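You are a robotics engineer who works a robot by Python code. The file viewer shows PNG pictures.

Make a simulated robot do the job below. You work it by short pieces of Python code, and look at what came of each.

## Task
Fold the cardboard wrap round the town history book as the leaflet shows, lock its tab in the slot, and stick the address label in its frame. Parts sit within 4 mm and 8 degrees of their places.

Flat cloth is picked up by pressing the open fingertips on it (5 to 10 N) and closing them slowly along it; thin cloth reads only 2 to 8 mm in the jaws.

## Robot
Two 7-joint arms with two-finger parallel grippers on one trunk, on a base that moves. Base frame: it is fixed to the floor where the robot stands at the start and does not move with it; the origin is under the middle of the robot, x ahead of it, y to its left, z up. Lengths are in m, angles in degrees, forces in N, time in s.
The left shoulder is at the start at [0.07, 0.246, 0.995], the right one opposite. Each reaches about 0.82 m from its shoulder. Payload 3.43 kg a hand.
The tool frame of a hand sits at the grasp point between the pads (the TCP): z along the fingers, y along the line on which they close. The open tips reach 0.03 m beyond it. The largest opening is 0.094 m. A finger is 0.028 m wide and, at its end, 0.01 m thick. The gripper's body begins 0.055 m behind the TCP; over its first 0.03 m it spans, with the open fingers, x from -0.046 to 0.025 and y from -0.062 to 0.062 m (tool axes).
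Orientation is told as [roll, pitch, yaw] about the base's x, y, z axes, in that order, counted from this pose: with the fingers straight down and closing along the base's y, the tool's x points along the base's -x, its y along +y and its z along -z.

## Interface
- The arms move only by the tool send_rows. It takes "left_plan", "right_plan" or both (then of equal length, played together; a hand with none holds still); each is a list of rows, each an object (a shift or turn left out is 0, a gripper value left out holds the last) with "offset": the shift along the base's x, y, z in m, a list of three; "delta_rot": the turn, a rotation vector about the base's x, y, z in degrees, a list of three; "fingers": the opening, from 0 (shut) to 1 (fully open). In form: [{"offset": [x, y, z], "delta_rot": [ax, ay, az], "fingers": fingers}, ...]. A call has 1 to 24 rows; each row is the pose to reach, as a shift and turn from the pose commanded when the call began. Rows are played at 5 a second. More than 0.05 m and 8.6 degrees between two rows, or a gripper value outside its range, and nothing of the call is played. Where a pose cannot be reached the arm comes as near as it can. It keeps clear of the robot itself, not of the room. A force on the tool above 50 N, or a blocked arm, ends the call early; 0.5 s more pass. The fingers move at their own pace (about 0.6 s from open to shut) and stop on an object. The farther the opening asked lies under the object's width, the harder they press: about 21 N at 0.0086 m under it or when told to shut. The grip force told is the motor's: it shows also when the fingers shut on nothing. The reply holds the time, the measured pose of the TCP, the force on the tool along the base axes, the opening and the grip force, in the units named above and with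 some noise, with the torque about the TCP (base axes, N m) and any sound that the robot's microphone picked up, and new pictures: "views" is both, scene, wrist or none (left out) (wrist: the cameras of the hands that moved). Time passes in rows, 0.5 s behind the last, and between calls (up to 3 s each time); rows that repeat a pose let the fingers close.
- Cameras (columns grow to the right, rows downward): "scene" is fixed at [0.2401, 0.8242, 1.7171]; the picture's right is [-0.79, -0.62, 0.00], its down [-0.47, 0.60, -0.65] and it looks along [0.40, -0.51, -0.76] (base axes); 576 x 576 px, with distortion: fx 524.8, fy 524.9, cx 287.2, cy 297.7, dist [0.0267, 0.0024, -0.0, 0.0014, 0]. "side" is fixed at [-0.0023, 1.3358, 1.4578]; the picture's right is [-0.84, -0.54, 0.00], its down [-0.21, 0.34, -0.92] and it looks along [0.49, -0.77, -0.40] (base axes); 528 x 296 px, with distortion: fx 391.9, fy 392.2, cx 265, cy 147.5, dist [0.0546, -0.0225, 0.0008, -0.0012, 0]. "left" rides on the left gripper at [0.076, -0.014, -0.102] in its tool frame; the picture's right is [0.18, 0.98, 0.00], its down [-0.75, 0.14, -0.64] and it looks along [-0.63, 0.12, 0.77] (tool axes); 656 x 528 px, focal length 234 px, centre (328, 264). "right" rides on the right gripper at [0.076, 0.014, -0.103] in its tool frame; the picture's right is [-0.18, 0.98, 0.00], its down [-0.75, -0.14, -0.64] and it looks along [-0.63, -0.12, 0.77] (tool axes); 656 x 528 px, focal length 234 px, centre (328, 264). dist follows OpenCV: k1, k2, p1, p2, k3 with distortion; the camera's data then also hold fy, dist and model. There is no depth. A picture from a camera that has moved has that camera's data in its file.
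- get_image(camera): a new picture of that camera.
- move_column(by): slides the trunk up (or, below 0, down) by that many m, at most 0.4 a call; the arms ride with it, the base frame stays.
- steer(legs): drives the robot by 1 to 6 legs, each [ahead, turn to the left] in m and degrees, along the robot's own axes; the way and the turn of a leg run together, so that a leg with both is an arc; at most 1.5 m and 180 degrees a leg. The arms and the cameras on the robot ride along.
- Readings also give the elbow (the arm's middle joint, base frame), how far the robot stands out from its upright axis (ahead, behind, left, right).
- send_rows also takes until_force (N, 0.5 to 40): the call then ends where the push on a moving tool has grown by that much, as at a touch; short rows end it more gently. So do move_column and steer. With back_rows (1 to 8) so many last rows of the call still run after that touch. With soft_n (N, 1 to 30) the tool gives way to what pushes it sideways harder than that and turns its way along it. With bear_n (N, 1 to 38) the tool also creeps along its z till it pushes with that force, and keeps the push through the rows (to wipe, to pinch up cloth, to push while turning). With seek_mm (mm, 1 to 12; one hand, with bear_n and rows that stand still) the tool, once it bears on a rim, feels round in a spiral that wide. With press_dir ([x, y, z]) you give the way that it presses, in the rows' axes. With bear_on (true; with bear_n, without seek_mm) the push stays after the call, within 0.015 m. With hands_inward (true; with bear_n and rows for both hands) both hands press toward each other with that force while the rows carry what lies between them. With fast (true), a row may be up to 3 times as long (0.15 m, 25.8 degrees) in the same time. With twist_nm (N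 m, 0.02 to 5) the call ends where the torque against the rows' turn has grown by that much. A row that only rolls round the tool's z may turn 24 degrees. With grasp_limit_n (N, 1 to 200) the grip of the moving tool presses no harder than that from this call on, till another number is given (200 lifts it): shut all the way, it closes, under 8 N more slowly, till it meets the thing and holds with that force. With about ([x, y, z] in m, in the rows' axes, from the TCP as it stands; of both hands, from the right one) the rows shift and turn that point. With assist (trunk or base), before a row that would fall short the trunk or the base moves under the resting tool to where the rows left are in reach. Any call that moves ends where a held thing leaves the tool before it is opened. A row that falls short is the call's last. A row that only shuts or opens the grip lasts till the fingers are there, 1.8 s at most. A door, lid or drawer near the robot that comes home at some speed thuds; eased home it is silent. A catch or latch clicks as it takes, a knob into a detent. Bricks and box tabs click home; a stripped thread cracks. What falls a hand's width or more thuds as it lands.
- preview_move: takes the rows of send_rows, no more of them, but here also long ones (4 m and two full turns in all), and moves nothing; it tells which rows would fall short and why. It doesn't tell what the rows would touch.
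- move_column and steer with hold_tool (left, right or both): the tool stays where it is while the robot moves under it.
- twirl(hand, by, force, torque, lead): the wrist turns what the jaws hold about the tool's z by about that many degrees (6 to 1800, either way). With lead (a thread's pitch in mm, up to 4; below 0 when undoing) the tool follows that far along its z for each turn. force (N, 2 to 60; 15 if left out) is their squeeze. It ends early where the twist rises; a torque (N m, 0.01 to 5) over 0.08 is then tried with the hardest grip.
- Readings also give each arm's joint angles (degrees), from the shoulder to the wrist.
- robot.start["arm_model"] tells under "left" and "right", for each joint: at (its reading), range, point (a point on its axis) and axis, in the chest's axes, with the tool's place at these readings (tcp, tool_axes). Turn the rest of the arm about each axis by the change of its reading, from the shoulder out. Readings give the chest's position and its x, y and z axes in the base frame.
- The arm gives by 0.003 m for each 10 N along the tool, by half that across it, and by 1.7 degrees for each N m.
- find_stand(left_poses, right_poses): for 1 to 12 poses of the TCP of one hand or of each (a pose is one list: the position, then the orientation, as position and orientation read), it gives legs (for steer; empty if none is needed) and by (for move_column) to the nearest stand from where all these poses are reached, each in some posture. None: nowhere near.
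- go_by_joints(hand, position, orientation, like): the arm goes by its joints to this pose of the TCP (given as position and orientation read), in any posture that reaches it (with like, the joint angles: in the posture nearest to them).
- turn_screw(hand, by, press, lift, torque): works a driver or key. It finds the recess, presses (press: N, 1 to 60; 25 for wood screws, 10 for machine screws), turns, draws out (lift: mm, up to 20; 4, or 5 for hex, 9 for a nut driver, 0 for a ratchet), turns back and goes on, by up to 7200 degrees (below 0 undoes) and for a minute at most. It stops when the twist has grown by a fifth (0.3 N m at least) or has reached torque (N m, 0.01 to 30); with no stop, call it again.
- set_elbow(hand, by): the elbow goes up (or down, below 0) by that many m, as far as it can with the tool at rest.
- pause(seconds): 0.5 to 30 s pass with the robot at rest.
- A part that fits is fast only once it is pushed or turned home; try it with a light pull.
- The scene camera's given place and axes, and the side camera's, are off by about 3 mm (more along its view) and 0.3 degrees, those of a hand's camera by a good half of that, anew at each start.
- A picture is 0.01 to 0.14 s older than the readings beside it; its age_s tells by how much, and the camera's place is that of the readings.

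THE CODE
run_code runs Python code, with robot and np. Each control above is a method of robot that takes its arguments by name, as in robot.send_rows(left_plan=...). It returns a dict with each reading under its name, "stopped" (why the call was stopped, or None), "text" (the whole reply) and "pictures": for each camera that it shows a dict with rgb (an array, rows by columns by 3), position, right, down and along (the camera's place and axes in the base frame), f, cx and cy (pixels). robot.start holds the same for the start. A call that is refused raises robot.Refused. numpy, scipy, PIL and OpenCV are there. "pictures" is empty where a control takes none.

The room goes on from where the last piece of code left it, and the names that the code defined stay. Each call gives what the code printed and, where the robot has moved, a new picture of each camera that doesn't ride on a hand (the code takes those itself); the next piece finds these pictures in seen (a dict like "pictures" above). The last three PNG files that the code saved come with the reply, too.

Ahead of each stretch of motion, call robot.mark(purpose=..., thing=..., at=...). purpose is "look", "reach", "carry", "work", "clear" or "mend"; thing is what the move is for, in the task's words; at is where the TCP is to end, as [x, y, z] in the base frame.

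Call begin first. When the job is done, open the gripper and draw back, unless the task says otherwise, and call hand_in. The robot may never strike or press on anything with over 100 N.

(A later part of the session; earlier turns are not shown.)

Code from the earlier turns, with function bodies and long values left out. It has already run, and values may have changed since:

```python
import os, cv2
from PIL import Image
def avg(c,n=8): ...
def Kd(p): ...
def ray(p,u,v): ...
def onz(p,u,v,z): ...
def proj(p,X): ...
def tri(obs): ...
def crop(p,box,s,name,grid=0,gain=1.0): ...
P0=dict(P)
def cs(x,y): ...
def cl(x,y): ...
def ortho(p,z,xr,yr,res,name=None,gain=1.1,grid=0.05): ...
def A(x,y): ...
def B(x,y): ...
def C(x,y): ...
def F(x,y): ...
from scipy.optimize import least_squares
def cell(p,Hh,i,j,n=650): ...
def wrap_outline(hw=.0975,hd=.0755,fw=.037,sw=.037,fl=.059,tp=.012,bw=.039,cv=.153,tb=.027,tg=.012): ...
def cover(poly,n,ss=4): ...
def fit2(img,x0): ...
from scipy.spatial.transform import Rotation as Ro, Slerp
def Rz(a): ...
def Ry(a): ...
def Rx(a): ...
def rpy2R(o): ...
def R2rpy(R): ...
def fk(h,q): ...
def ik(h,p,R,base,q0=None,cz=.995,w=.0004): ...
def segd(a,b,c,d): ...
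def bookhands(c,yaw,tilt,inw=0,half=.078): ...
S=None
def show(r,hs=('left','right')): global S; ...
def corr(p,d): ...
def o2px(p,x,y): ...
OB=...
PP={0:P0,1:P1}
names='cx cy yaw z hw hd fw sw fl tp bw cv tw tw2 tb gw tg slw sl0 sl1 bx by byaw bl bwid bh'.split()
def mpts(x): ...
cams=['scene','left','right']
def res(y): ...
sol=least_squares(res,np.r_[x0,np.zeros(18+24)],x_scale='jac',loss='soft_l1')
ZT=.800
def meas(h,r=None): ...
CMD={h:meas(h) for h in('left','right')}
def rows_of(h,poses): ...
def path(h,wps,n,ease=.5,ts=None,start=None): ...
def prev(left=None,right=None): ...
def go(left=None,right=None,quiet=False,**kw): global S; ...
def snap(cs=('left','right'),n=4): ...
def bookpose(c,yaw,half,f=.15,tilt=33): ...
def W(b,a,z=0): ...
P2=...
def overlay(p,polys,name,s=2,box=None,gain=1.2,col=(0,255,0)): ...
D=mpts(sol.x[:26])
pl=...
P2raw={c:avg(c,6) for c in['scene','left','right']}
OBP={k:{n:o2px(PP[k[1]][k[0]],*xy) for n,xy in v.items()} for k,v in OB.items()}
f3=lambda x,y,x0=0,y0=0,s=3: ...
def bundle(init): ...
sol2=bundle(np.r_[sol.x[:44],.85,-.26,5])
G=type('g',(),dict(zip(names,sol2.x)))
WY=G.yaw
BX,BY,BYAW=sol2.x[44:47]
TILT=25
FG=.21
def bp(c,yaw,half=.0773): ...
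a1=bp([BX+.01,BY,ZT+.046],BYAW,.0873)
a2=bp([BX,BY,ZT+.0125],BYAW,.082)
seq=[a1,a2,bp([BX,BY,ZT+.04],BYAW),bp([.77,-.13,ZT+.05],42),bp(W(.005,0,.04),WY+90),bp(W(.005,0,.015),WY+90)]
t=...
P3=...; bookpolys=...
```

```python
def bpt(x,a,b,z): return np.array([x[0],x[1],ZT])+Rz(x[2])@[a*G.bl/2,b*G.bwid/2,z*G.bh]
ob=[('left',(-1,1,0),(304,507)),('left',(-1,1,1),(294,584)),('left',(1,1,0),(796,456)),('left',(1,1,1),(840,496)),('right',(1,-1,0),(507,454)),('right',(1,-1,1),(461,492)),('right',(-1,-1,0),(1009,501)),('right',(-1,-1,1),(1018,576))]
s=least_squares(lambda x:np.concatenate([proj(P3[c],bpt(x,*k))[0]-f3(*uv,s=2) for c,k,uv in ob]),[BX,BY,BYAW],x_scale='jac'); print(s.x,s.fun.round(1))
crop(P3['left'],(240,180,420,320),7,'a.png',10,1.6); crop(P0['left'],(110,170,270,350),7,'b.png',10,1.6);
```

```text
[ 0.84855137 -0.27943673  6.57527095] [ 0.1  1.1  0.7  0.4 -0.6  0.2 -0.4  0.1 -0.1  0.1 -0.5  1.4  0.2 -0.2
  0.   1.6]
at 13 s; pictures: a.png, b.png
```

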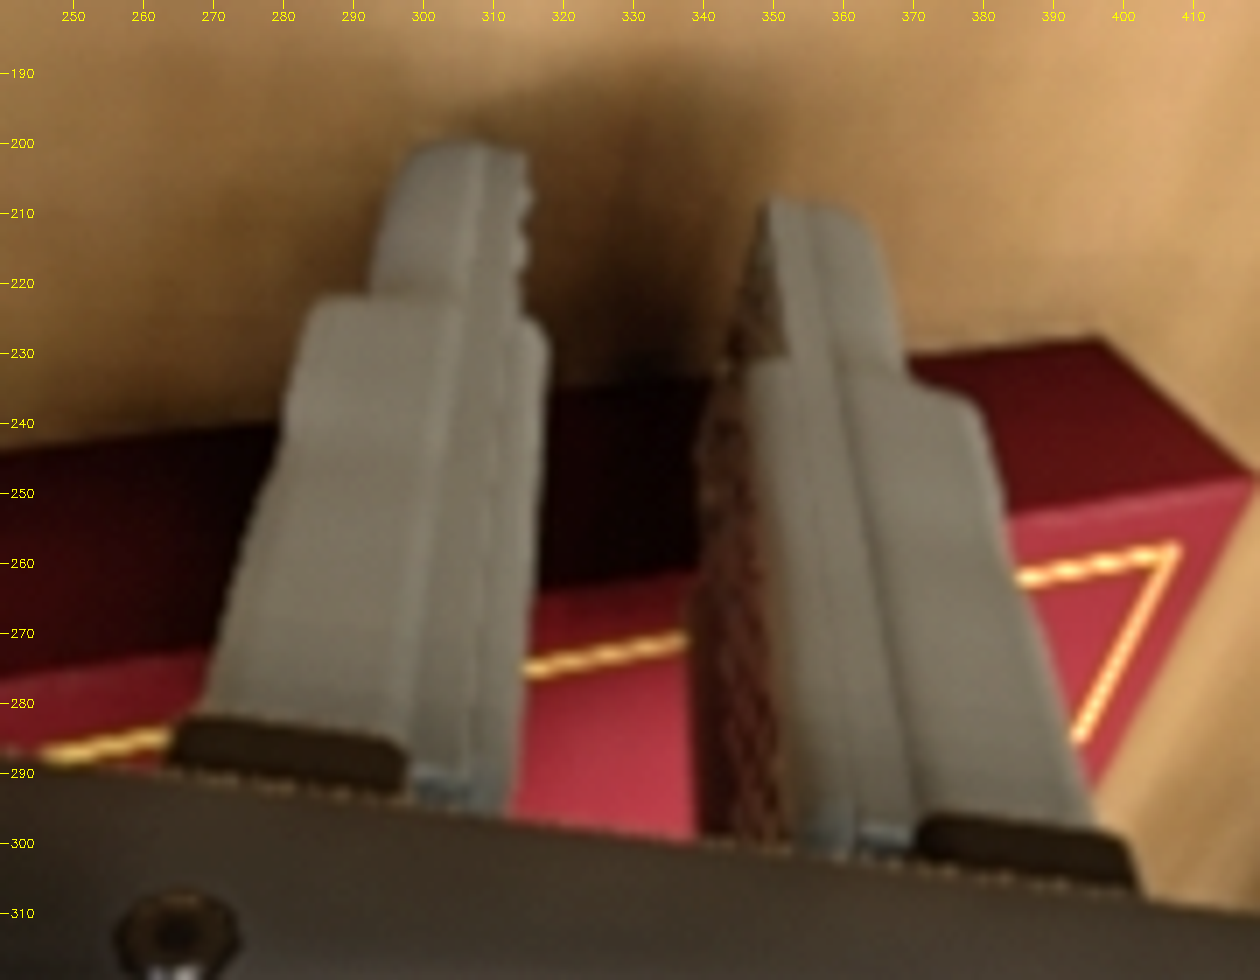

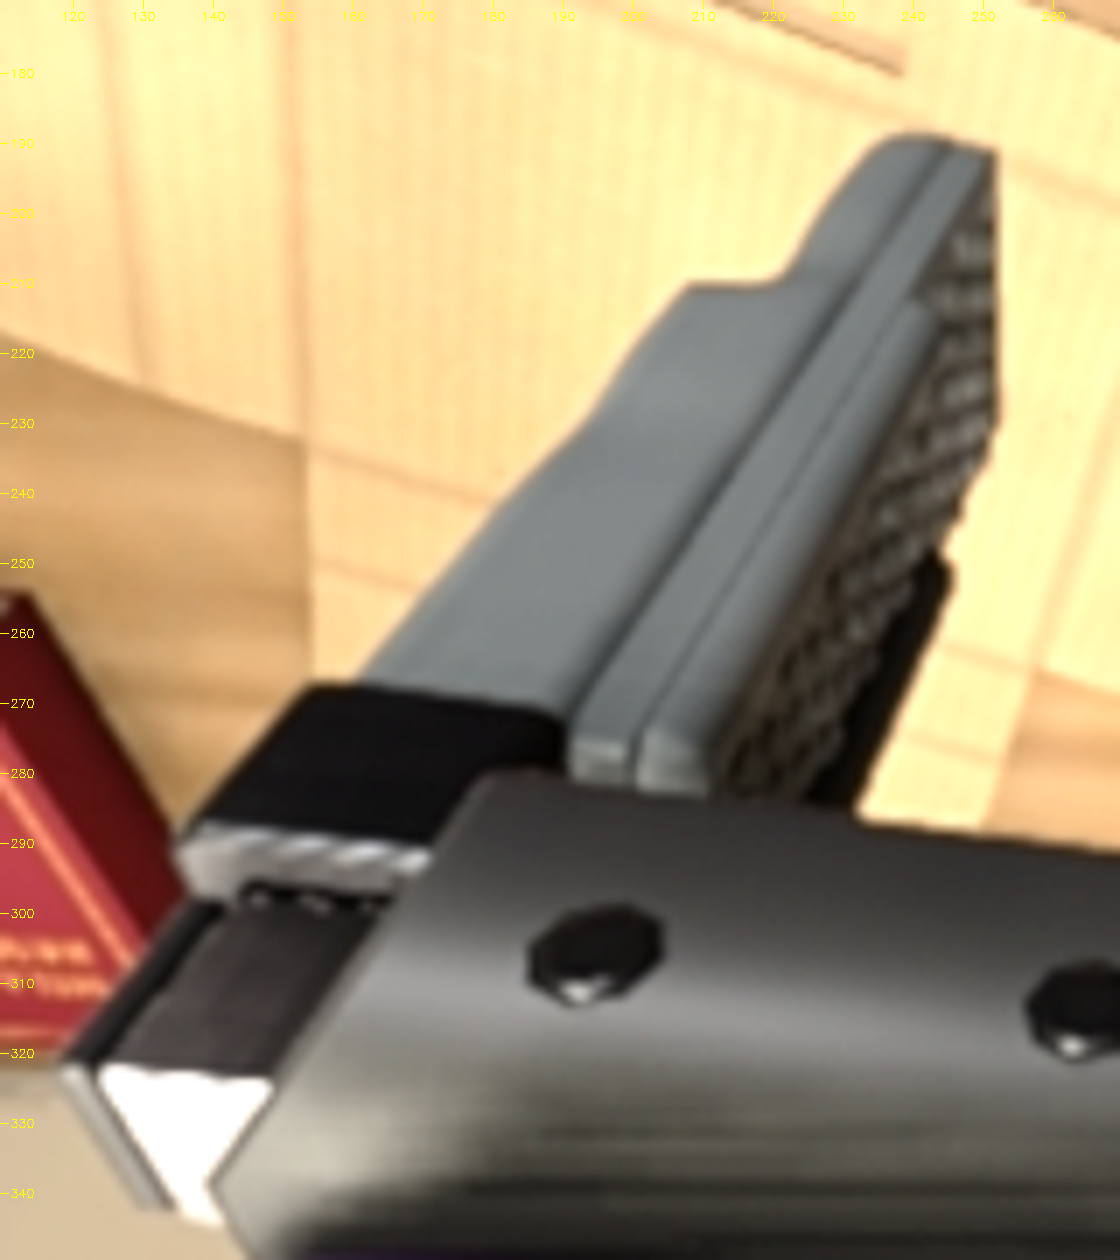

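```python
pt,Rt=meas('left')
def totool(p,pose):
    q=dict(p); pt,Rt=pose; q['position']=Rt.T@(p['position']-pt)
    for k in('right','down','along'): q[k]=Rt.T@p[k]
    return q
CL=totool(P3['left'],meas('left')); print(CL['position'])
def onx(p,u,v,x):
    o,r=ray(p,u,v); return o+r*(x-o[0])/r[0]
for n,(u,v) in dict(tip_in=(528,152),tip_mid=(480,141),tip_out=(410,155),neck_out=(368,293),step_out=(315,300),pad_step=(545,330),kink=(283,450),root_out=(205,715),root_in=(512,815),R_tip_in=(773,198),R_tip_out=(865,215),R_step=(975,400),R_pad=(745,362)).items():
    print(n,onx(CL,*f3(u,v,240,180,7),.014).round(4))
for n,a,b in[('tip_in',(528,152),(998,150)),('step_out',(315,300),(690,285)),('pad_step',(540,320),(930,312))]:
    q=dict(CL); q['position']=CL['position']+[0,(.094-.0196)/2,0]
    print(n,tri([(CL,*f3(*a,240,180,7)),(q,*f3(*b,110,170,7))]))
```

```text
[ 0.07536434 -0.01487292 -0.10456103]
tip_in [ 0.014  -0.0113  0.0264]
tip_mid [ 0.014  -0.0154  0.0269]
tip_out [ 0.014  -0.0209  0.022 ]
neck_out [ 0.014  -0.0217 -0.0008]
step_out [ 0.014  -0.0252 -0.0029]
pad_step [ 0.014  -0.0088 -0.002 ]
kink [ 0.014  -0.0246 -0.021 ]
root_out [ 0.014  -0.0249 -0.0445]
root_in [ 0.014  -0.0089 -0.0487]
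R_tip_in [0.014  0.0101 0.0256]
R_tip_out [0.014  0.0183 0.0254]
R_step [ 0.014   0.0234 -0.0022]
R_pad [ 0.014   0.0059 -0.002 ]
tip_in (array([ 0.01283689, -0.01118944,  0.02849152]), [0.0001, 0.0001])
step_out (array([ 0.0120625 , -0.0254876 ,  0.00034112]), [0.0, 0.0])
pad_step (array([ 0.01300577, -0.00915926,  0.00061925]), [0.0002, 0.0002])
at 13 s; pictures: none, as the robot has not moved
```

```python
BX,BY,BYAW=s.x
a3=bp([BX,BY,ZT+.012],BYAW,.0783)
robot.mark(purpose='reach',thing='town history book',at=list(map(float,a3['right'][0])))
go(path('left',[a3['left']],2),path('right',[a3['right']],2))
robot.mark(purpose='carry',thing='town history book',at=list(map(float,bp(W(.005,0,.014),WY+90)['right'][0])))
def both(rows,**kw):
    global S
    r=robot.send_rows(left_plan=rows,right_plan=rows,**kw); show(r)
    for h in CMD: CMD[h]=meas(h)
    return r
mid=lambda:[float(v) for v in (meas('left')[0]-meas('right')[0])/2]
rows=[{'offset':[0,0,z]} for z in(0,0,0,0,0,.002,.007,.014,.02)]
both(rows,bear_n=18,hands_inward=True,about=mid())
P4=snap()
for c,n in(('left','a.png'),('right','b.png')): overlay(P4[c],bookpolys([BX,BY,ZT+.02],BYAW),n,2,gain=1.5)
```

```text
t 13.5 stopped: None base [0.1752, -0.1655, -2.5] chest z 0.9955
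left [0.8325, -0.2012, 0.8421] [25.0, 0.2, -83.5] F [0.7, 2.1, 1.3] M [0.02, 0.03, -0.04] gap 0.0194 0.1 q [114.0, -5.8, 49.8, 57.2, -48.9, -70.7, -5.3]
right [0.8486, -0.3579, 0.8402] [-25.1, 0.1, 96.6] F [0.8, -1.1, 0.9] M [-0.04, -0.01, 0.02] gap 0.0201 0.1 q [102.4, 31.9, 73.4, 74.2, -71.0, -73.5, -34.1]
  > left joints allow a turn about the tool's z of: [170.0, -160.0]
  > right joints allow a turn about the tool's z of: [270.0, -140.0]
t 15.9 stopped: None base [0.1752, -0.1655, -2.5] chest z 0.9954
left [0.8337, -0.2061, 0.858] [24.8, 1.1, -83.6] F [-2.3, 17.5, -1.8] M [0.21, 0.05, -0.19] gap 0.0196 0.1 q [115.0, -6.7, 50.4, 55.0, -46.6, -73.7, -6.3]
right [0.8502, -0.36, 0.8568] [-24.9, 1.0, 96.5] F [2.1, -17.3, -1.8] M [-0.18, -0.02, 0.14] gap 0.0202 0.3 q [104.5, 31.3, 73.1, 73.7, -68.9, -75.8, -34.0]
  > left joints allow a turn about the tool's z of: [170.0, -160.0]
  > right joints allow a turn about the tool's z of: [270.0, -140.0]
at 16 s; pictures: scene, side, a.png, b.png
```

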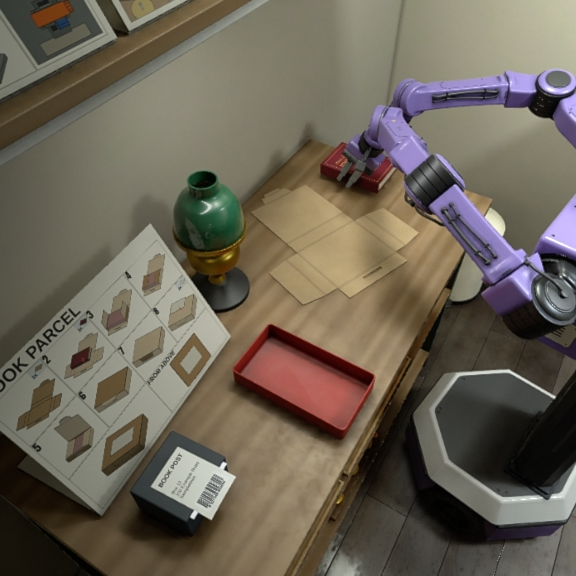

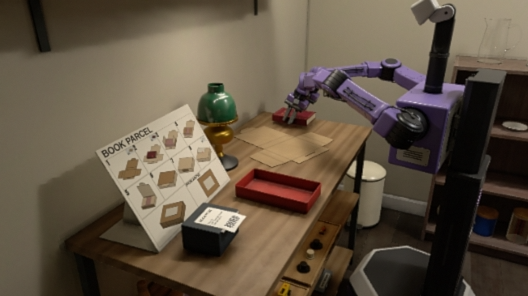

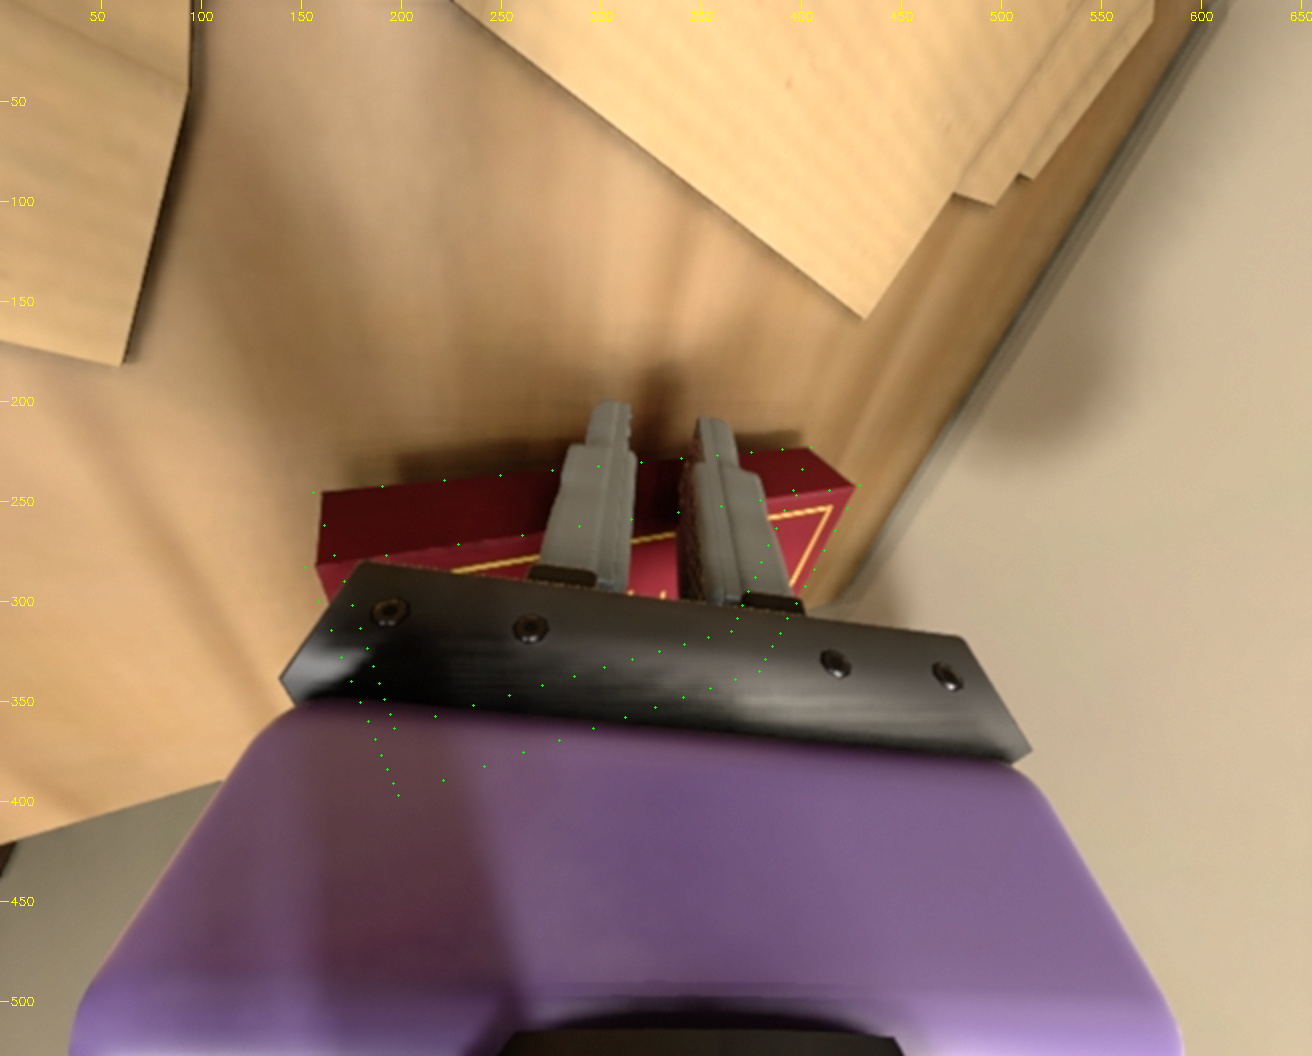

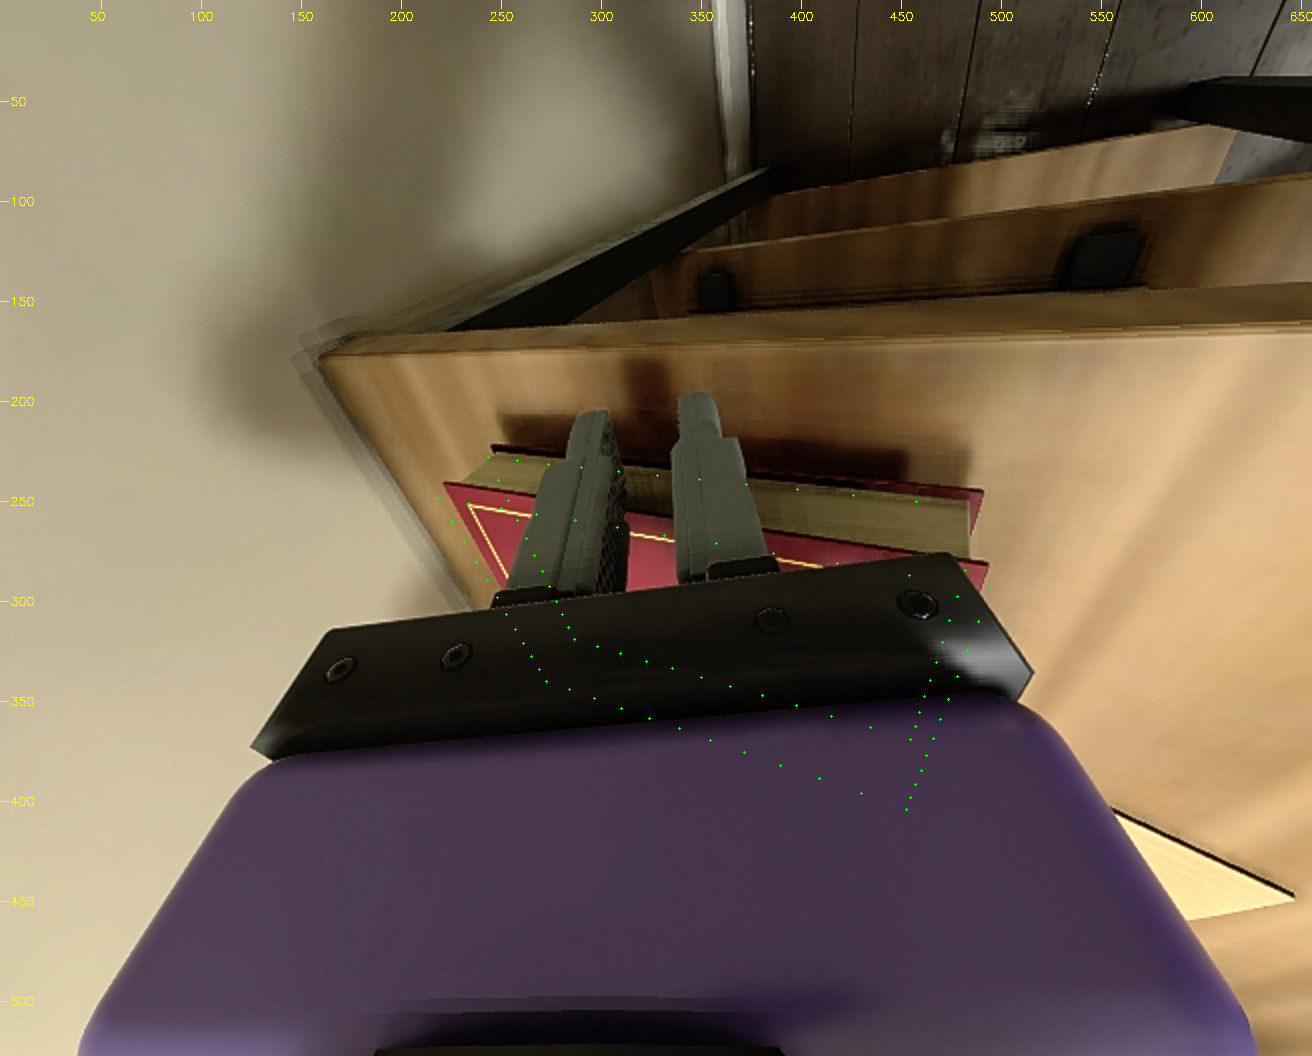

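```python
def bpt6(x,a,b,z): return np.array(x[:3])+Ro.from_euler('xyz',x[3:],degrees=True).as_matrix()@[a*G.bl/2,b*G.bwid/2,z*G.bh]
def fitbook(Pn,ob,x0):
    s=least_squares(lambda x:np.concatenate([proj(Pn[c],bpt6(x,*k))[0]-f3(*uv,s=2) for c,k,uv in ob]),x0,x_scale='jac'); print(s.x.round(4),s.fun.round(1)); return s.x
ob4=[('left',(-1,1,0),(322,492)),('left',(-1,1,1),(316,565)),('left',(1,1,0),(808,447)),('left',(1,1,1),(856,486)),('right',(1,-1,0),(493,446)),('right',(1,-1,1),(443,482)),('right',(-1,-1,0),(984,491)),('right',(-1,-1,1),(989,564))]
xb=fitbook(P4,ob4,[BX,BY,ZT+.016,0,0,BYAW])
tgt=W(.005,0,.014); d=tgt-xb[:3]; dy=WY+90-xb[5]
n=16; rows=[]
for i in range(1,n+1):
    u=i/n; u=.4*u+.6*(3*u*u-2*u**3)
    rows.append({'offset':[float(v) for v in d*u+[0,0,.015*np.sin(np.pi*u)]],'delta_rot':[0,0,float(dy*u)]})
both(rows,bear_n=18,hands_inward=True,about=[float(v) for v in xb[:3]-meas('right')[0]])
P5=snap(('left','right','scene'))
D=mpts(sol2.x[:26])
wp=[[D[k] for k in ks.split()] for ks in['bFL bFR bBR bBL bFL','bFL ffL ffR bFR','wLf wLb','wRf wRb','bBR cR cL bBL','kL kR','sLb sRb sRf sLf sLb']]
for c,n in(('left','a.png'),('right','b.png')): overlay(P5[c],bookpolys(tgt,WY+90)+wp,n,2,gain=1.3)
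```

```text
[ 0.8498 -0.2813  0.816   1.3499  0.039   6.2627] [-0.4 -0.5 -0.2  0.2 -0.   0.6 -1.2  0.9 -0.1 -0.2  0.3  0.4 -0.7  0.4
 -0.5  0. ]
t 19.8 stopped: None base [0.1752, -0.1655, -2.5] chest z 0.9954
left [0.6671, 0.0029, 0.8574] [25.1, -1.6, -13.6] F [-22.3, 6.9, 1.1] M [-0.36, -1.37, -0.55] gap 0.0196 0.1 q [151.0, 1.4, 24.2, 107.7, -26.3, -69.1, 58.1]
right [0.7501, -0.0102, 0.857] [-25.4, -1.9, 168.2] F [22.7, -7.1, -1.1] M [0.32, 1.33, 0.81] gap 0.0201 0.0 q [96.3, -9.2, 85.4, 47.4, -46.2, -80.3, -93.3]
  > left joints allow a turn about the tool's z of: [290.0, -140.0]
  > right joints allow a turn about the tool's z of: [290.0, -90.0]
at 20 s; pictures: scene, side, a.png, b.png
```

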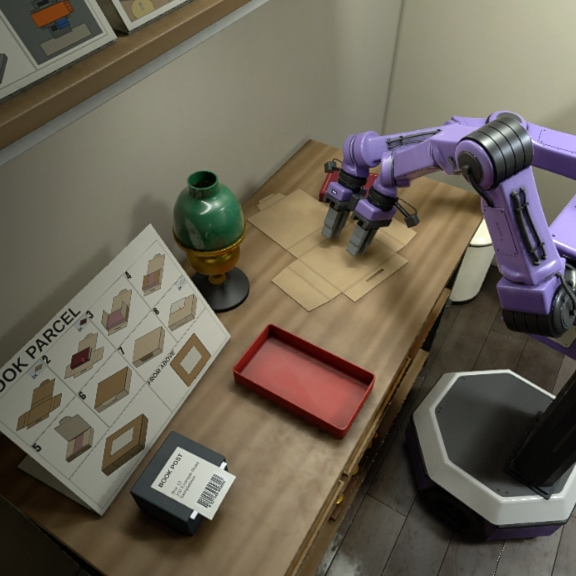

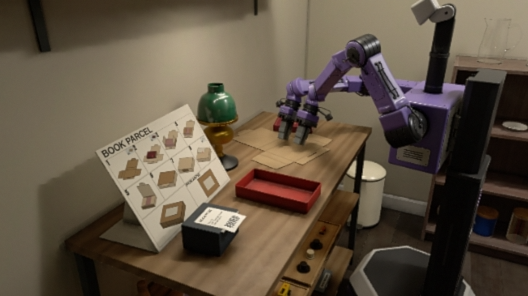

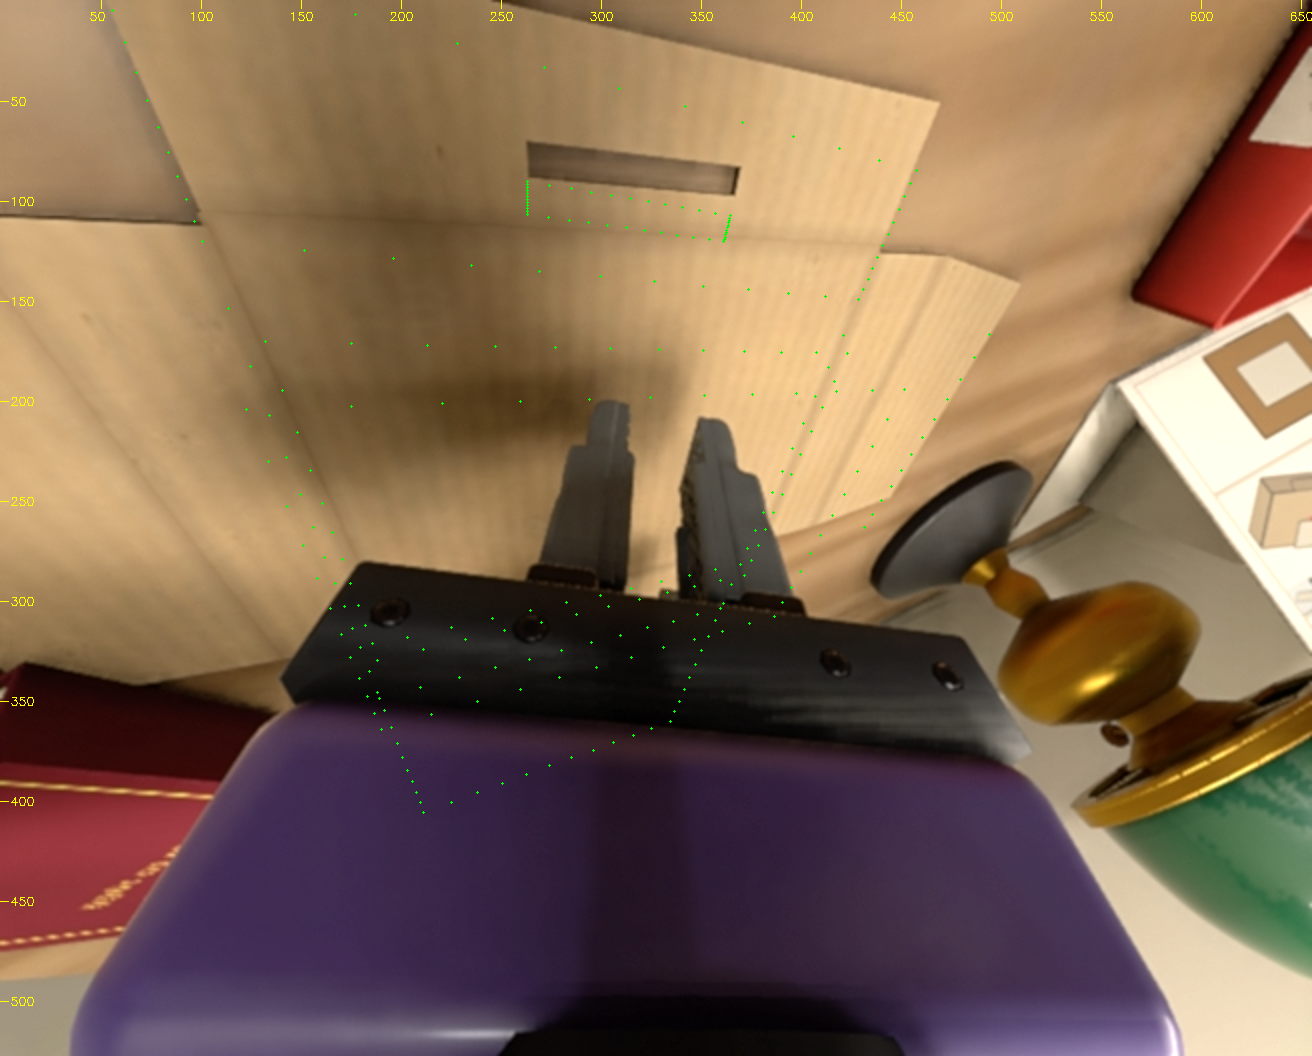

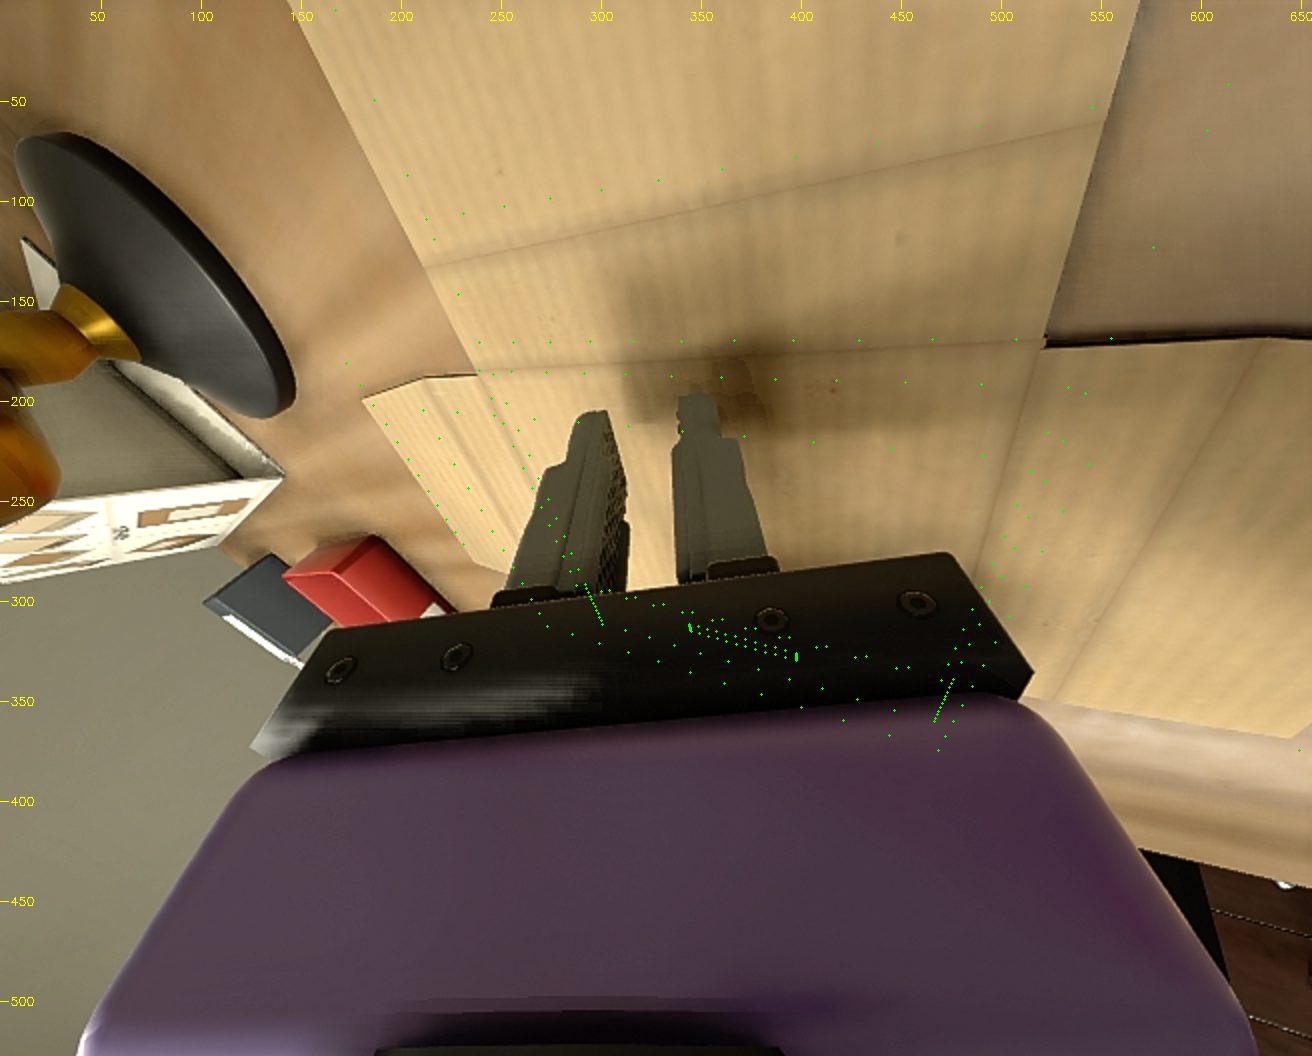

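```python
print(S['text'])
P5['side']=avg('side',6)
crop(P5['scene'],(240,125,440,325),6,'a.png',20,1.3); crop(P5['side'],(220,80,360,180),9,'b.png',20,1.3); crop(P5['left'],(0,300,180,510),5,'c.png',20,1.8);
```

```text
t: 19.8
left_position: [0.6671, 0.0029, 0.8574]
left_orientation: [25.1, -1.6, -13.6]
left_ft_force: [-22.3, 6.9, 1.1]
left_moment: [-0.36, -1.37, -0.55]
left_finger_gap: 0.0196
left_gripper_force: 0.1
left_joint angles: [151.0, 1.4, 24.2, 107.7, -26.3, -69.1, 58.1]
left_elbow: [0.4181, 0.0702, 1.2351]
right_position: [0.7501, -0.0102, 0.857]
right_orientation: [-25.4, -1.9, 168.2]
right_ft_force: [22.7, -7.1, -1.1]
right_moment: [0.32, 1.33, 0.81]
right_finger_gap: 0.0201
right_gripper_force: 0.0
right_joint angles: [96.3, -9.2, 85.4, 47.4, -46.2, -80.3, -93.3]
right_elbow: [0.519, -0.3458, 1.0245]
left joints allow a turn about the tool's z of: [290.0, -140.0]
right joints allow a turn about the tool's z of: [290.0, -90.0]
trunk travel left (down, up): [-0.575, 0.265]
robot x, y, heading: [0.1752, -0.1655, -2.5]
stands out: [0.664, 0.272, 0.309, 0.309]
chest position: [0.1785, -0.1608, 0.9954]
chest axes: [[0.9992, -0.0408, -0.0003], [0.0408, 0.9992, 0.0], [0.0003, 0.0, 1.0]]
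at 20 s; pictures: a.png, b.png, c.png
```

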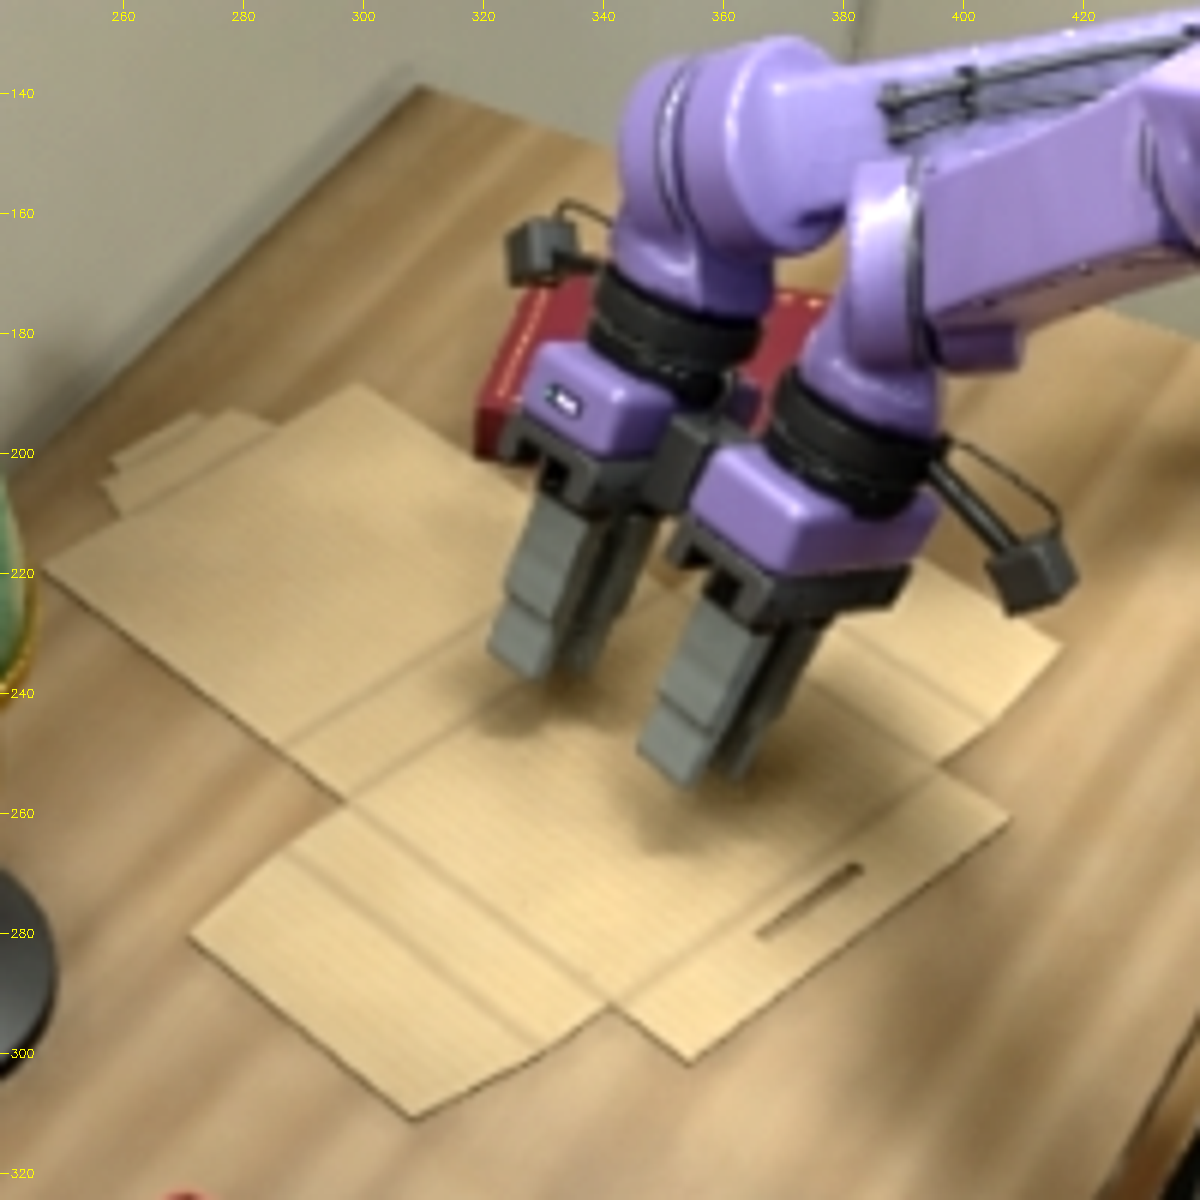

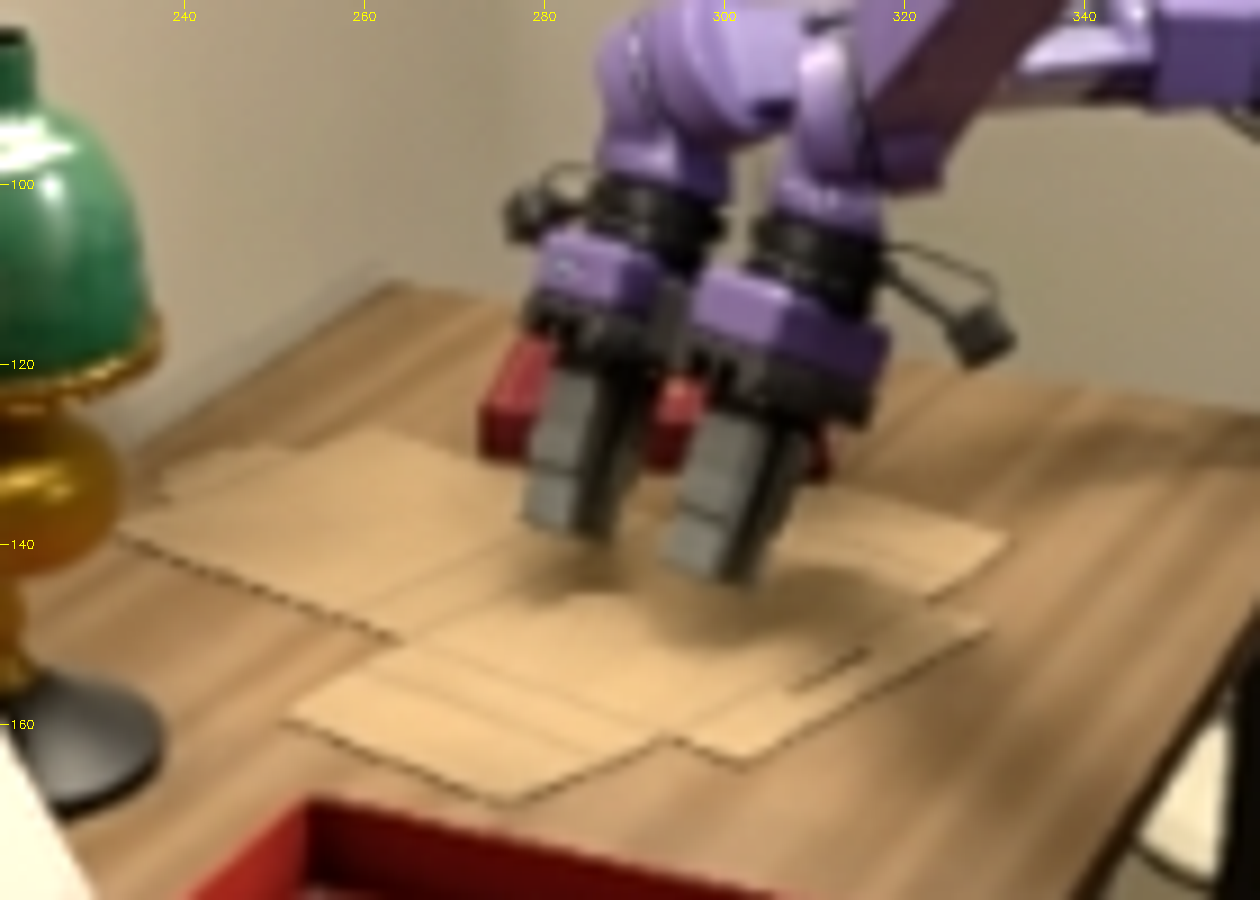

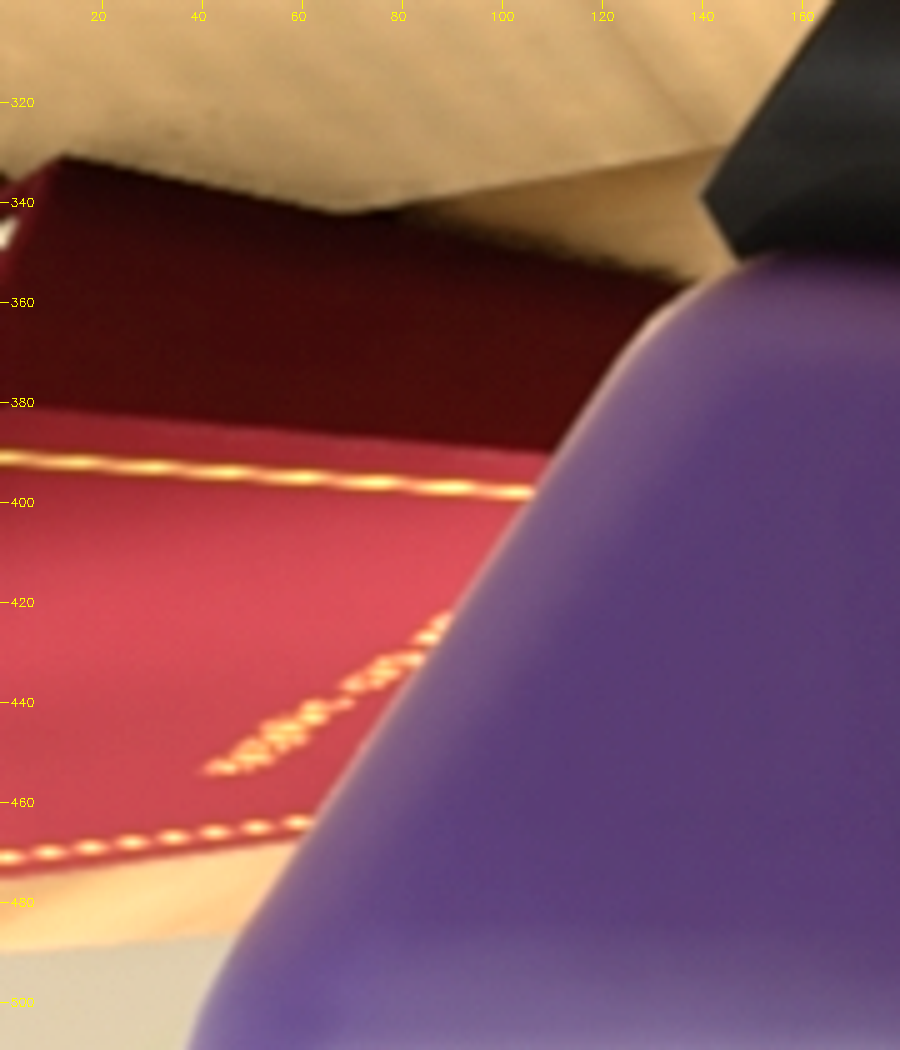

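```python
def linedist(p,A3,B3,uv):
    a,b=proj(p,[A3,B3]); d=(b-a)/np.linalg.norm(b-a); return d[0]*(uv[1]-a[1])-d[1]*(uv[0]-a[0])
def rb(x):
    o=[]
    o+=list(proj(P5['scene'],bpt(x,1,1,1))[0]-f3(478,405,240,125,6)); o+=list(proj(P5['scene'],bpt(x,1,1,0))[0]-f3(476,455,240,125,6))
    o+=list(proj(P5['left'],bpt(x,-1,1,0))[0]-f3(62,154,0,300,5))
    for uv in((0,405),(550,452)): o.append(linedist(P5['left'],bpt(x,-1,1,1),bpt(x,1,1,1),f3(*uv,0,300,5)))
    for uv in((0,878),(305,838)): o.append(linedist(P5['left'],bpt(x,-1,-1,1),bpt(x,1,-1,1),f3(*uv,0,300,5)))
    return np.array(o)
s=least_squares(rb,[.82,-.22,20],x_scale='jac'); print(s.x,s.fun.round(1))
BX,BY,BYAW=s.x
TILT=20;FG=.30
a1=bp([BX,BY,ZT+.052],BYAW,.0873); a0=bp(W(0,-.03,.055),WY+84,.07)
seq=[a0,a1,bp([BX,BY,ZT+.012],BYAW),bp([.76,-.11,ZT+.025],50),bp(W(.005,0,.014),WY+95)]
print(robot.preview_move(left_plan=rows_of('left',[s['left'] for s in seq]),right_plan=rows_of('right',[s['right'] for s in seq]))['text'])
```

```text
[ 0.81271363 -0.21050064 21.97126295] [-0.5  0.2 -0.7  0.6 -0.4  0.9  1.3  0.5 -0.9 -1. ]
every row is in reach
at 20 s; pictures: scene, side
```

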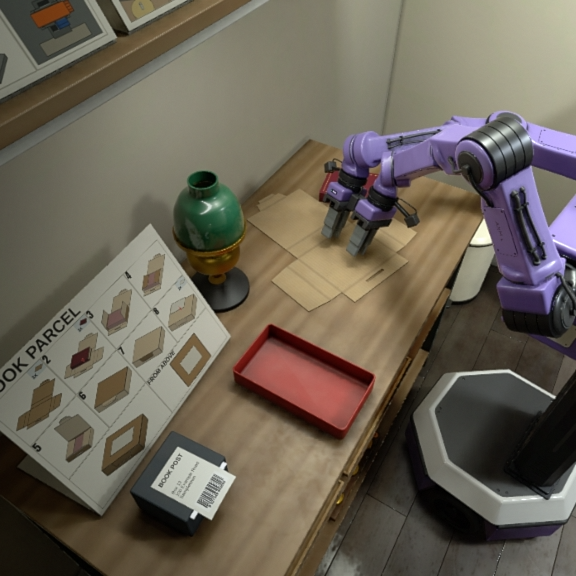

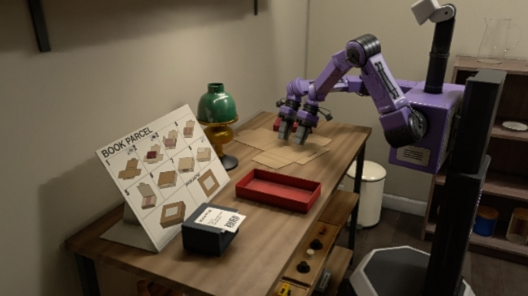

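```python
robot.mark(purpose='mend',thing='town history book',at=list(map(float,a1['right'][0])))
go(path('left',[a0['left'],a1['left']],12,ts=[.28,1]),path('right',[a0['right'],a1['right']],12,ts=[.28,1]))
for h in CMD:
    print(h,'err',(meas(h)[0]-a1[h][0]).round(4),Ro.from_matrix(meas(h)[1]@a1[h][1].T).as_rotvec(degrees=True).round(1)); CMD[h]=meas(h)
P6=snap(('left','right','scene'))
for c,n in(('left','a.png'),('right','b.png')): overlay(P6[c],bookpolys([BX,BY,ZT],BYAW),n,2,gain=1.4)
ortho(P6['scene'],ZT+.002,(.55,1.08),(-.40,.25),.0005,'c.png');
```

```text
t 22.9 stopped: None base [0.1752, -0.1655, -2.5] chest z 0.993
left [0.7813, -0.1319, 0.8794] [19.8, 1.9, -67.5] F [0.0, -0.1, 0.1] M [0.02, 0.01, 0.06] gap 0.0277 0.0 q [129.7, 1.6, 43.1, 75.4, -35.5, -75.9, 9.3]
right [0.8347, -0.2883, 0.8809] [-19.6, 2.2, 111.3] F [0.3, 0.5, 0.4] M [0.0, -0.03, -0.04] gap 0.0281 0.2 q [111.4, 20.9, 66.4, 68.3, -52.4, -77.9, -47.7]
  > left joints allow a turn about the tool's z of: [200.0, -120.0]
  > right joints allow a turn about the tool's z of: [260.0, -130.0]
left err [ 0.0061 -0.0004 -0.0008] [1.7 0.9 0.5]
right err [-0.0058  0.0051  0.0007] [-2.2 -0.4 -0.7]
at 23 s; pictures: scene, side, a.png, b.png, c.png
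```

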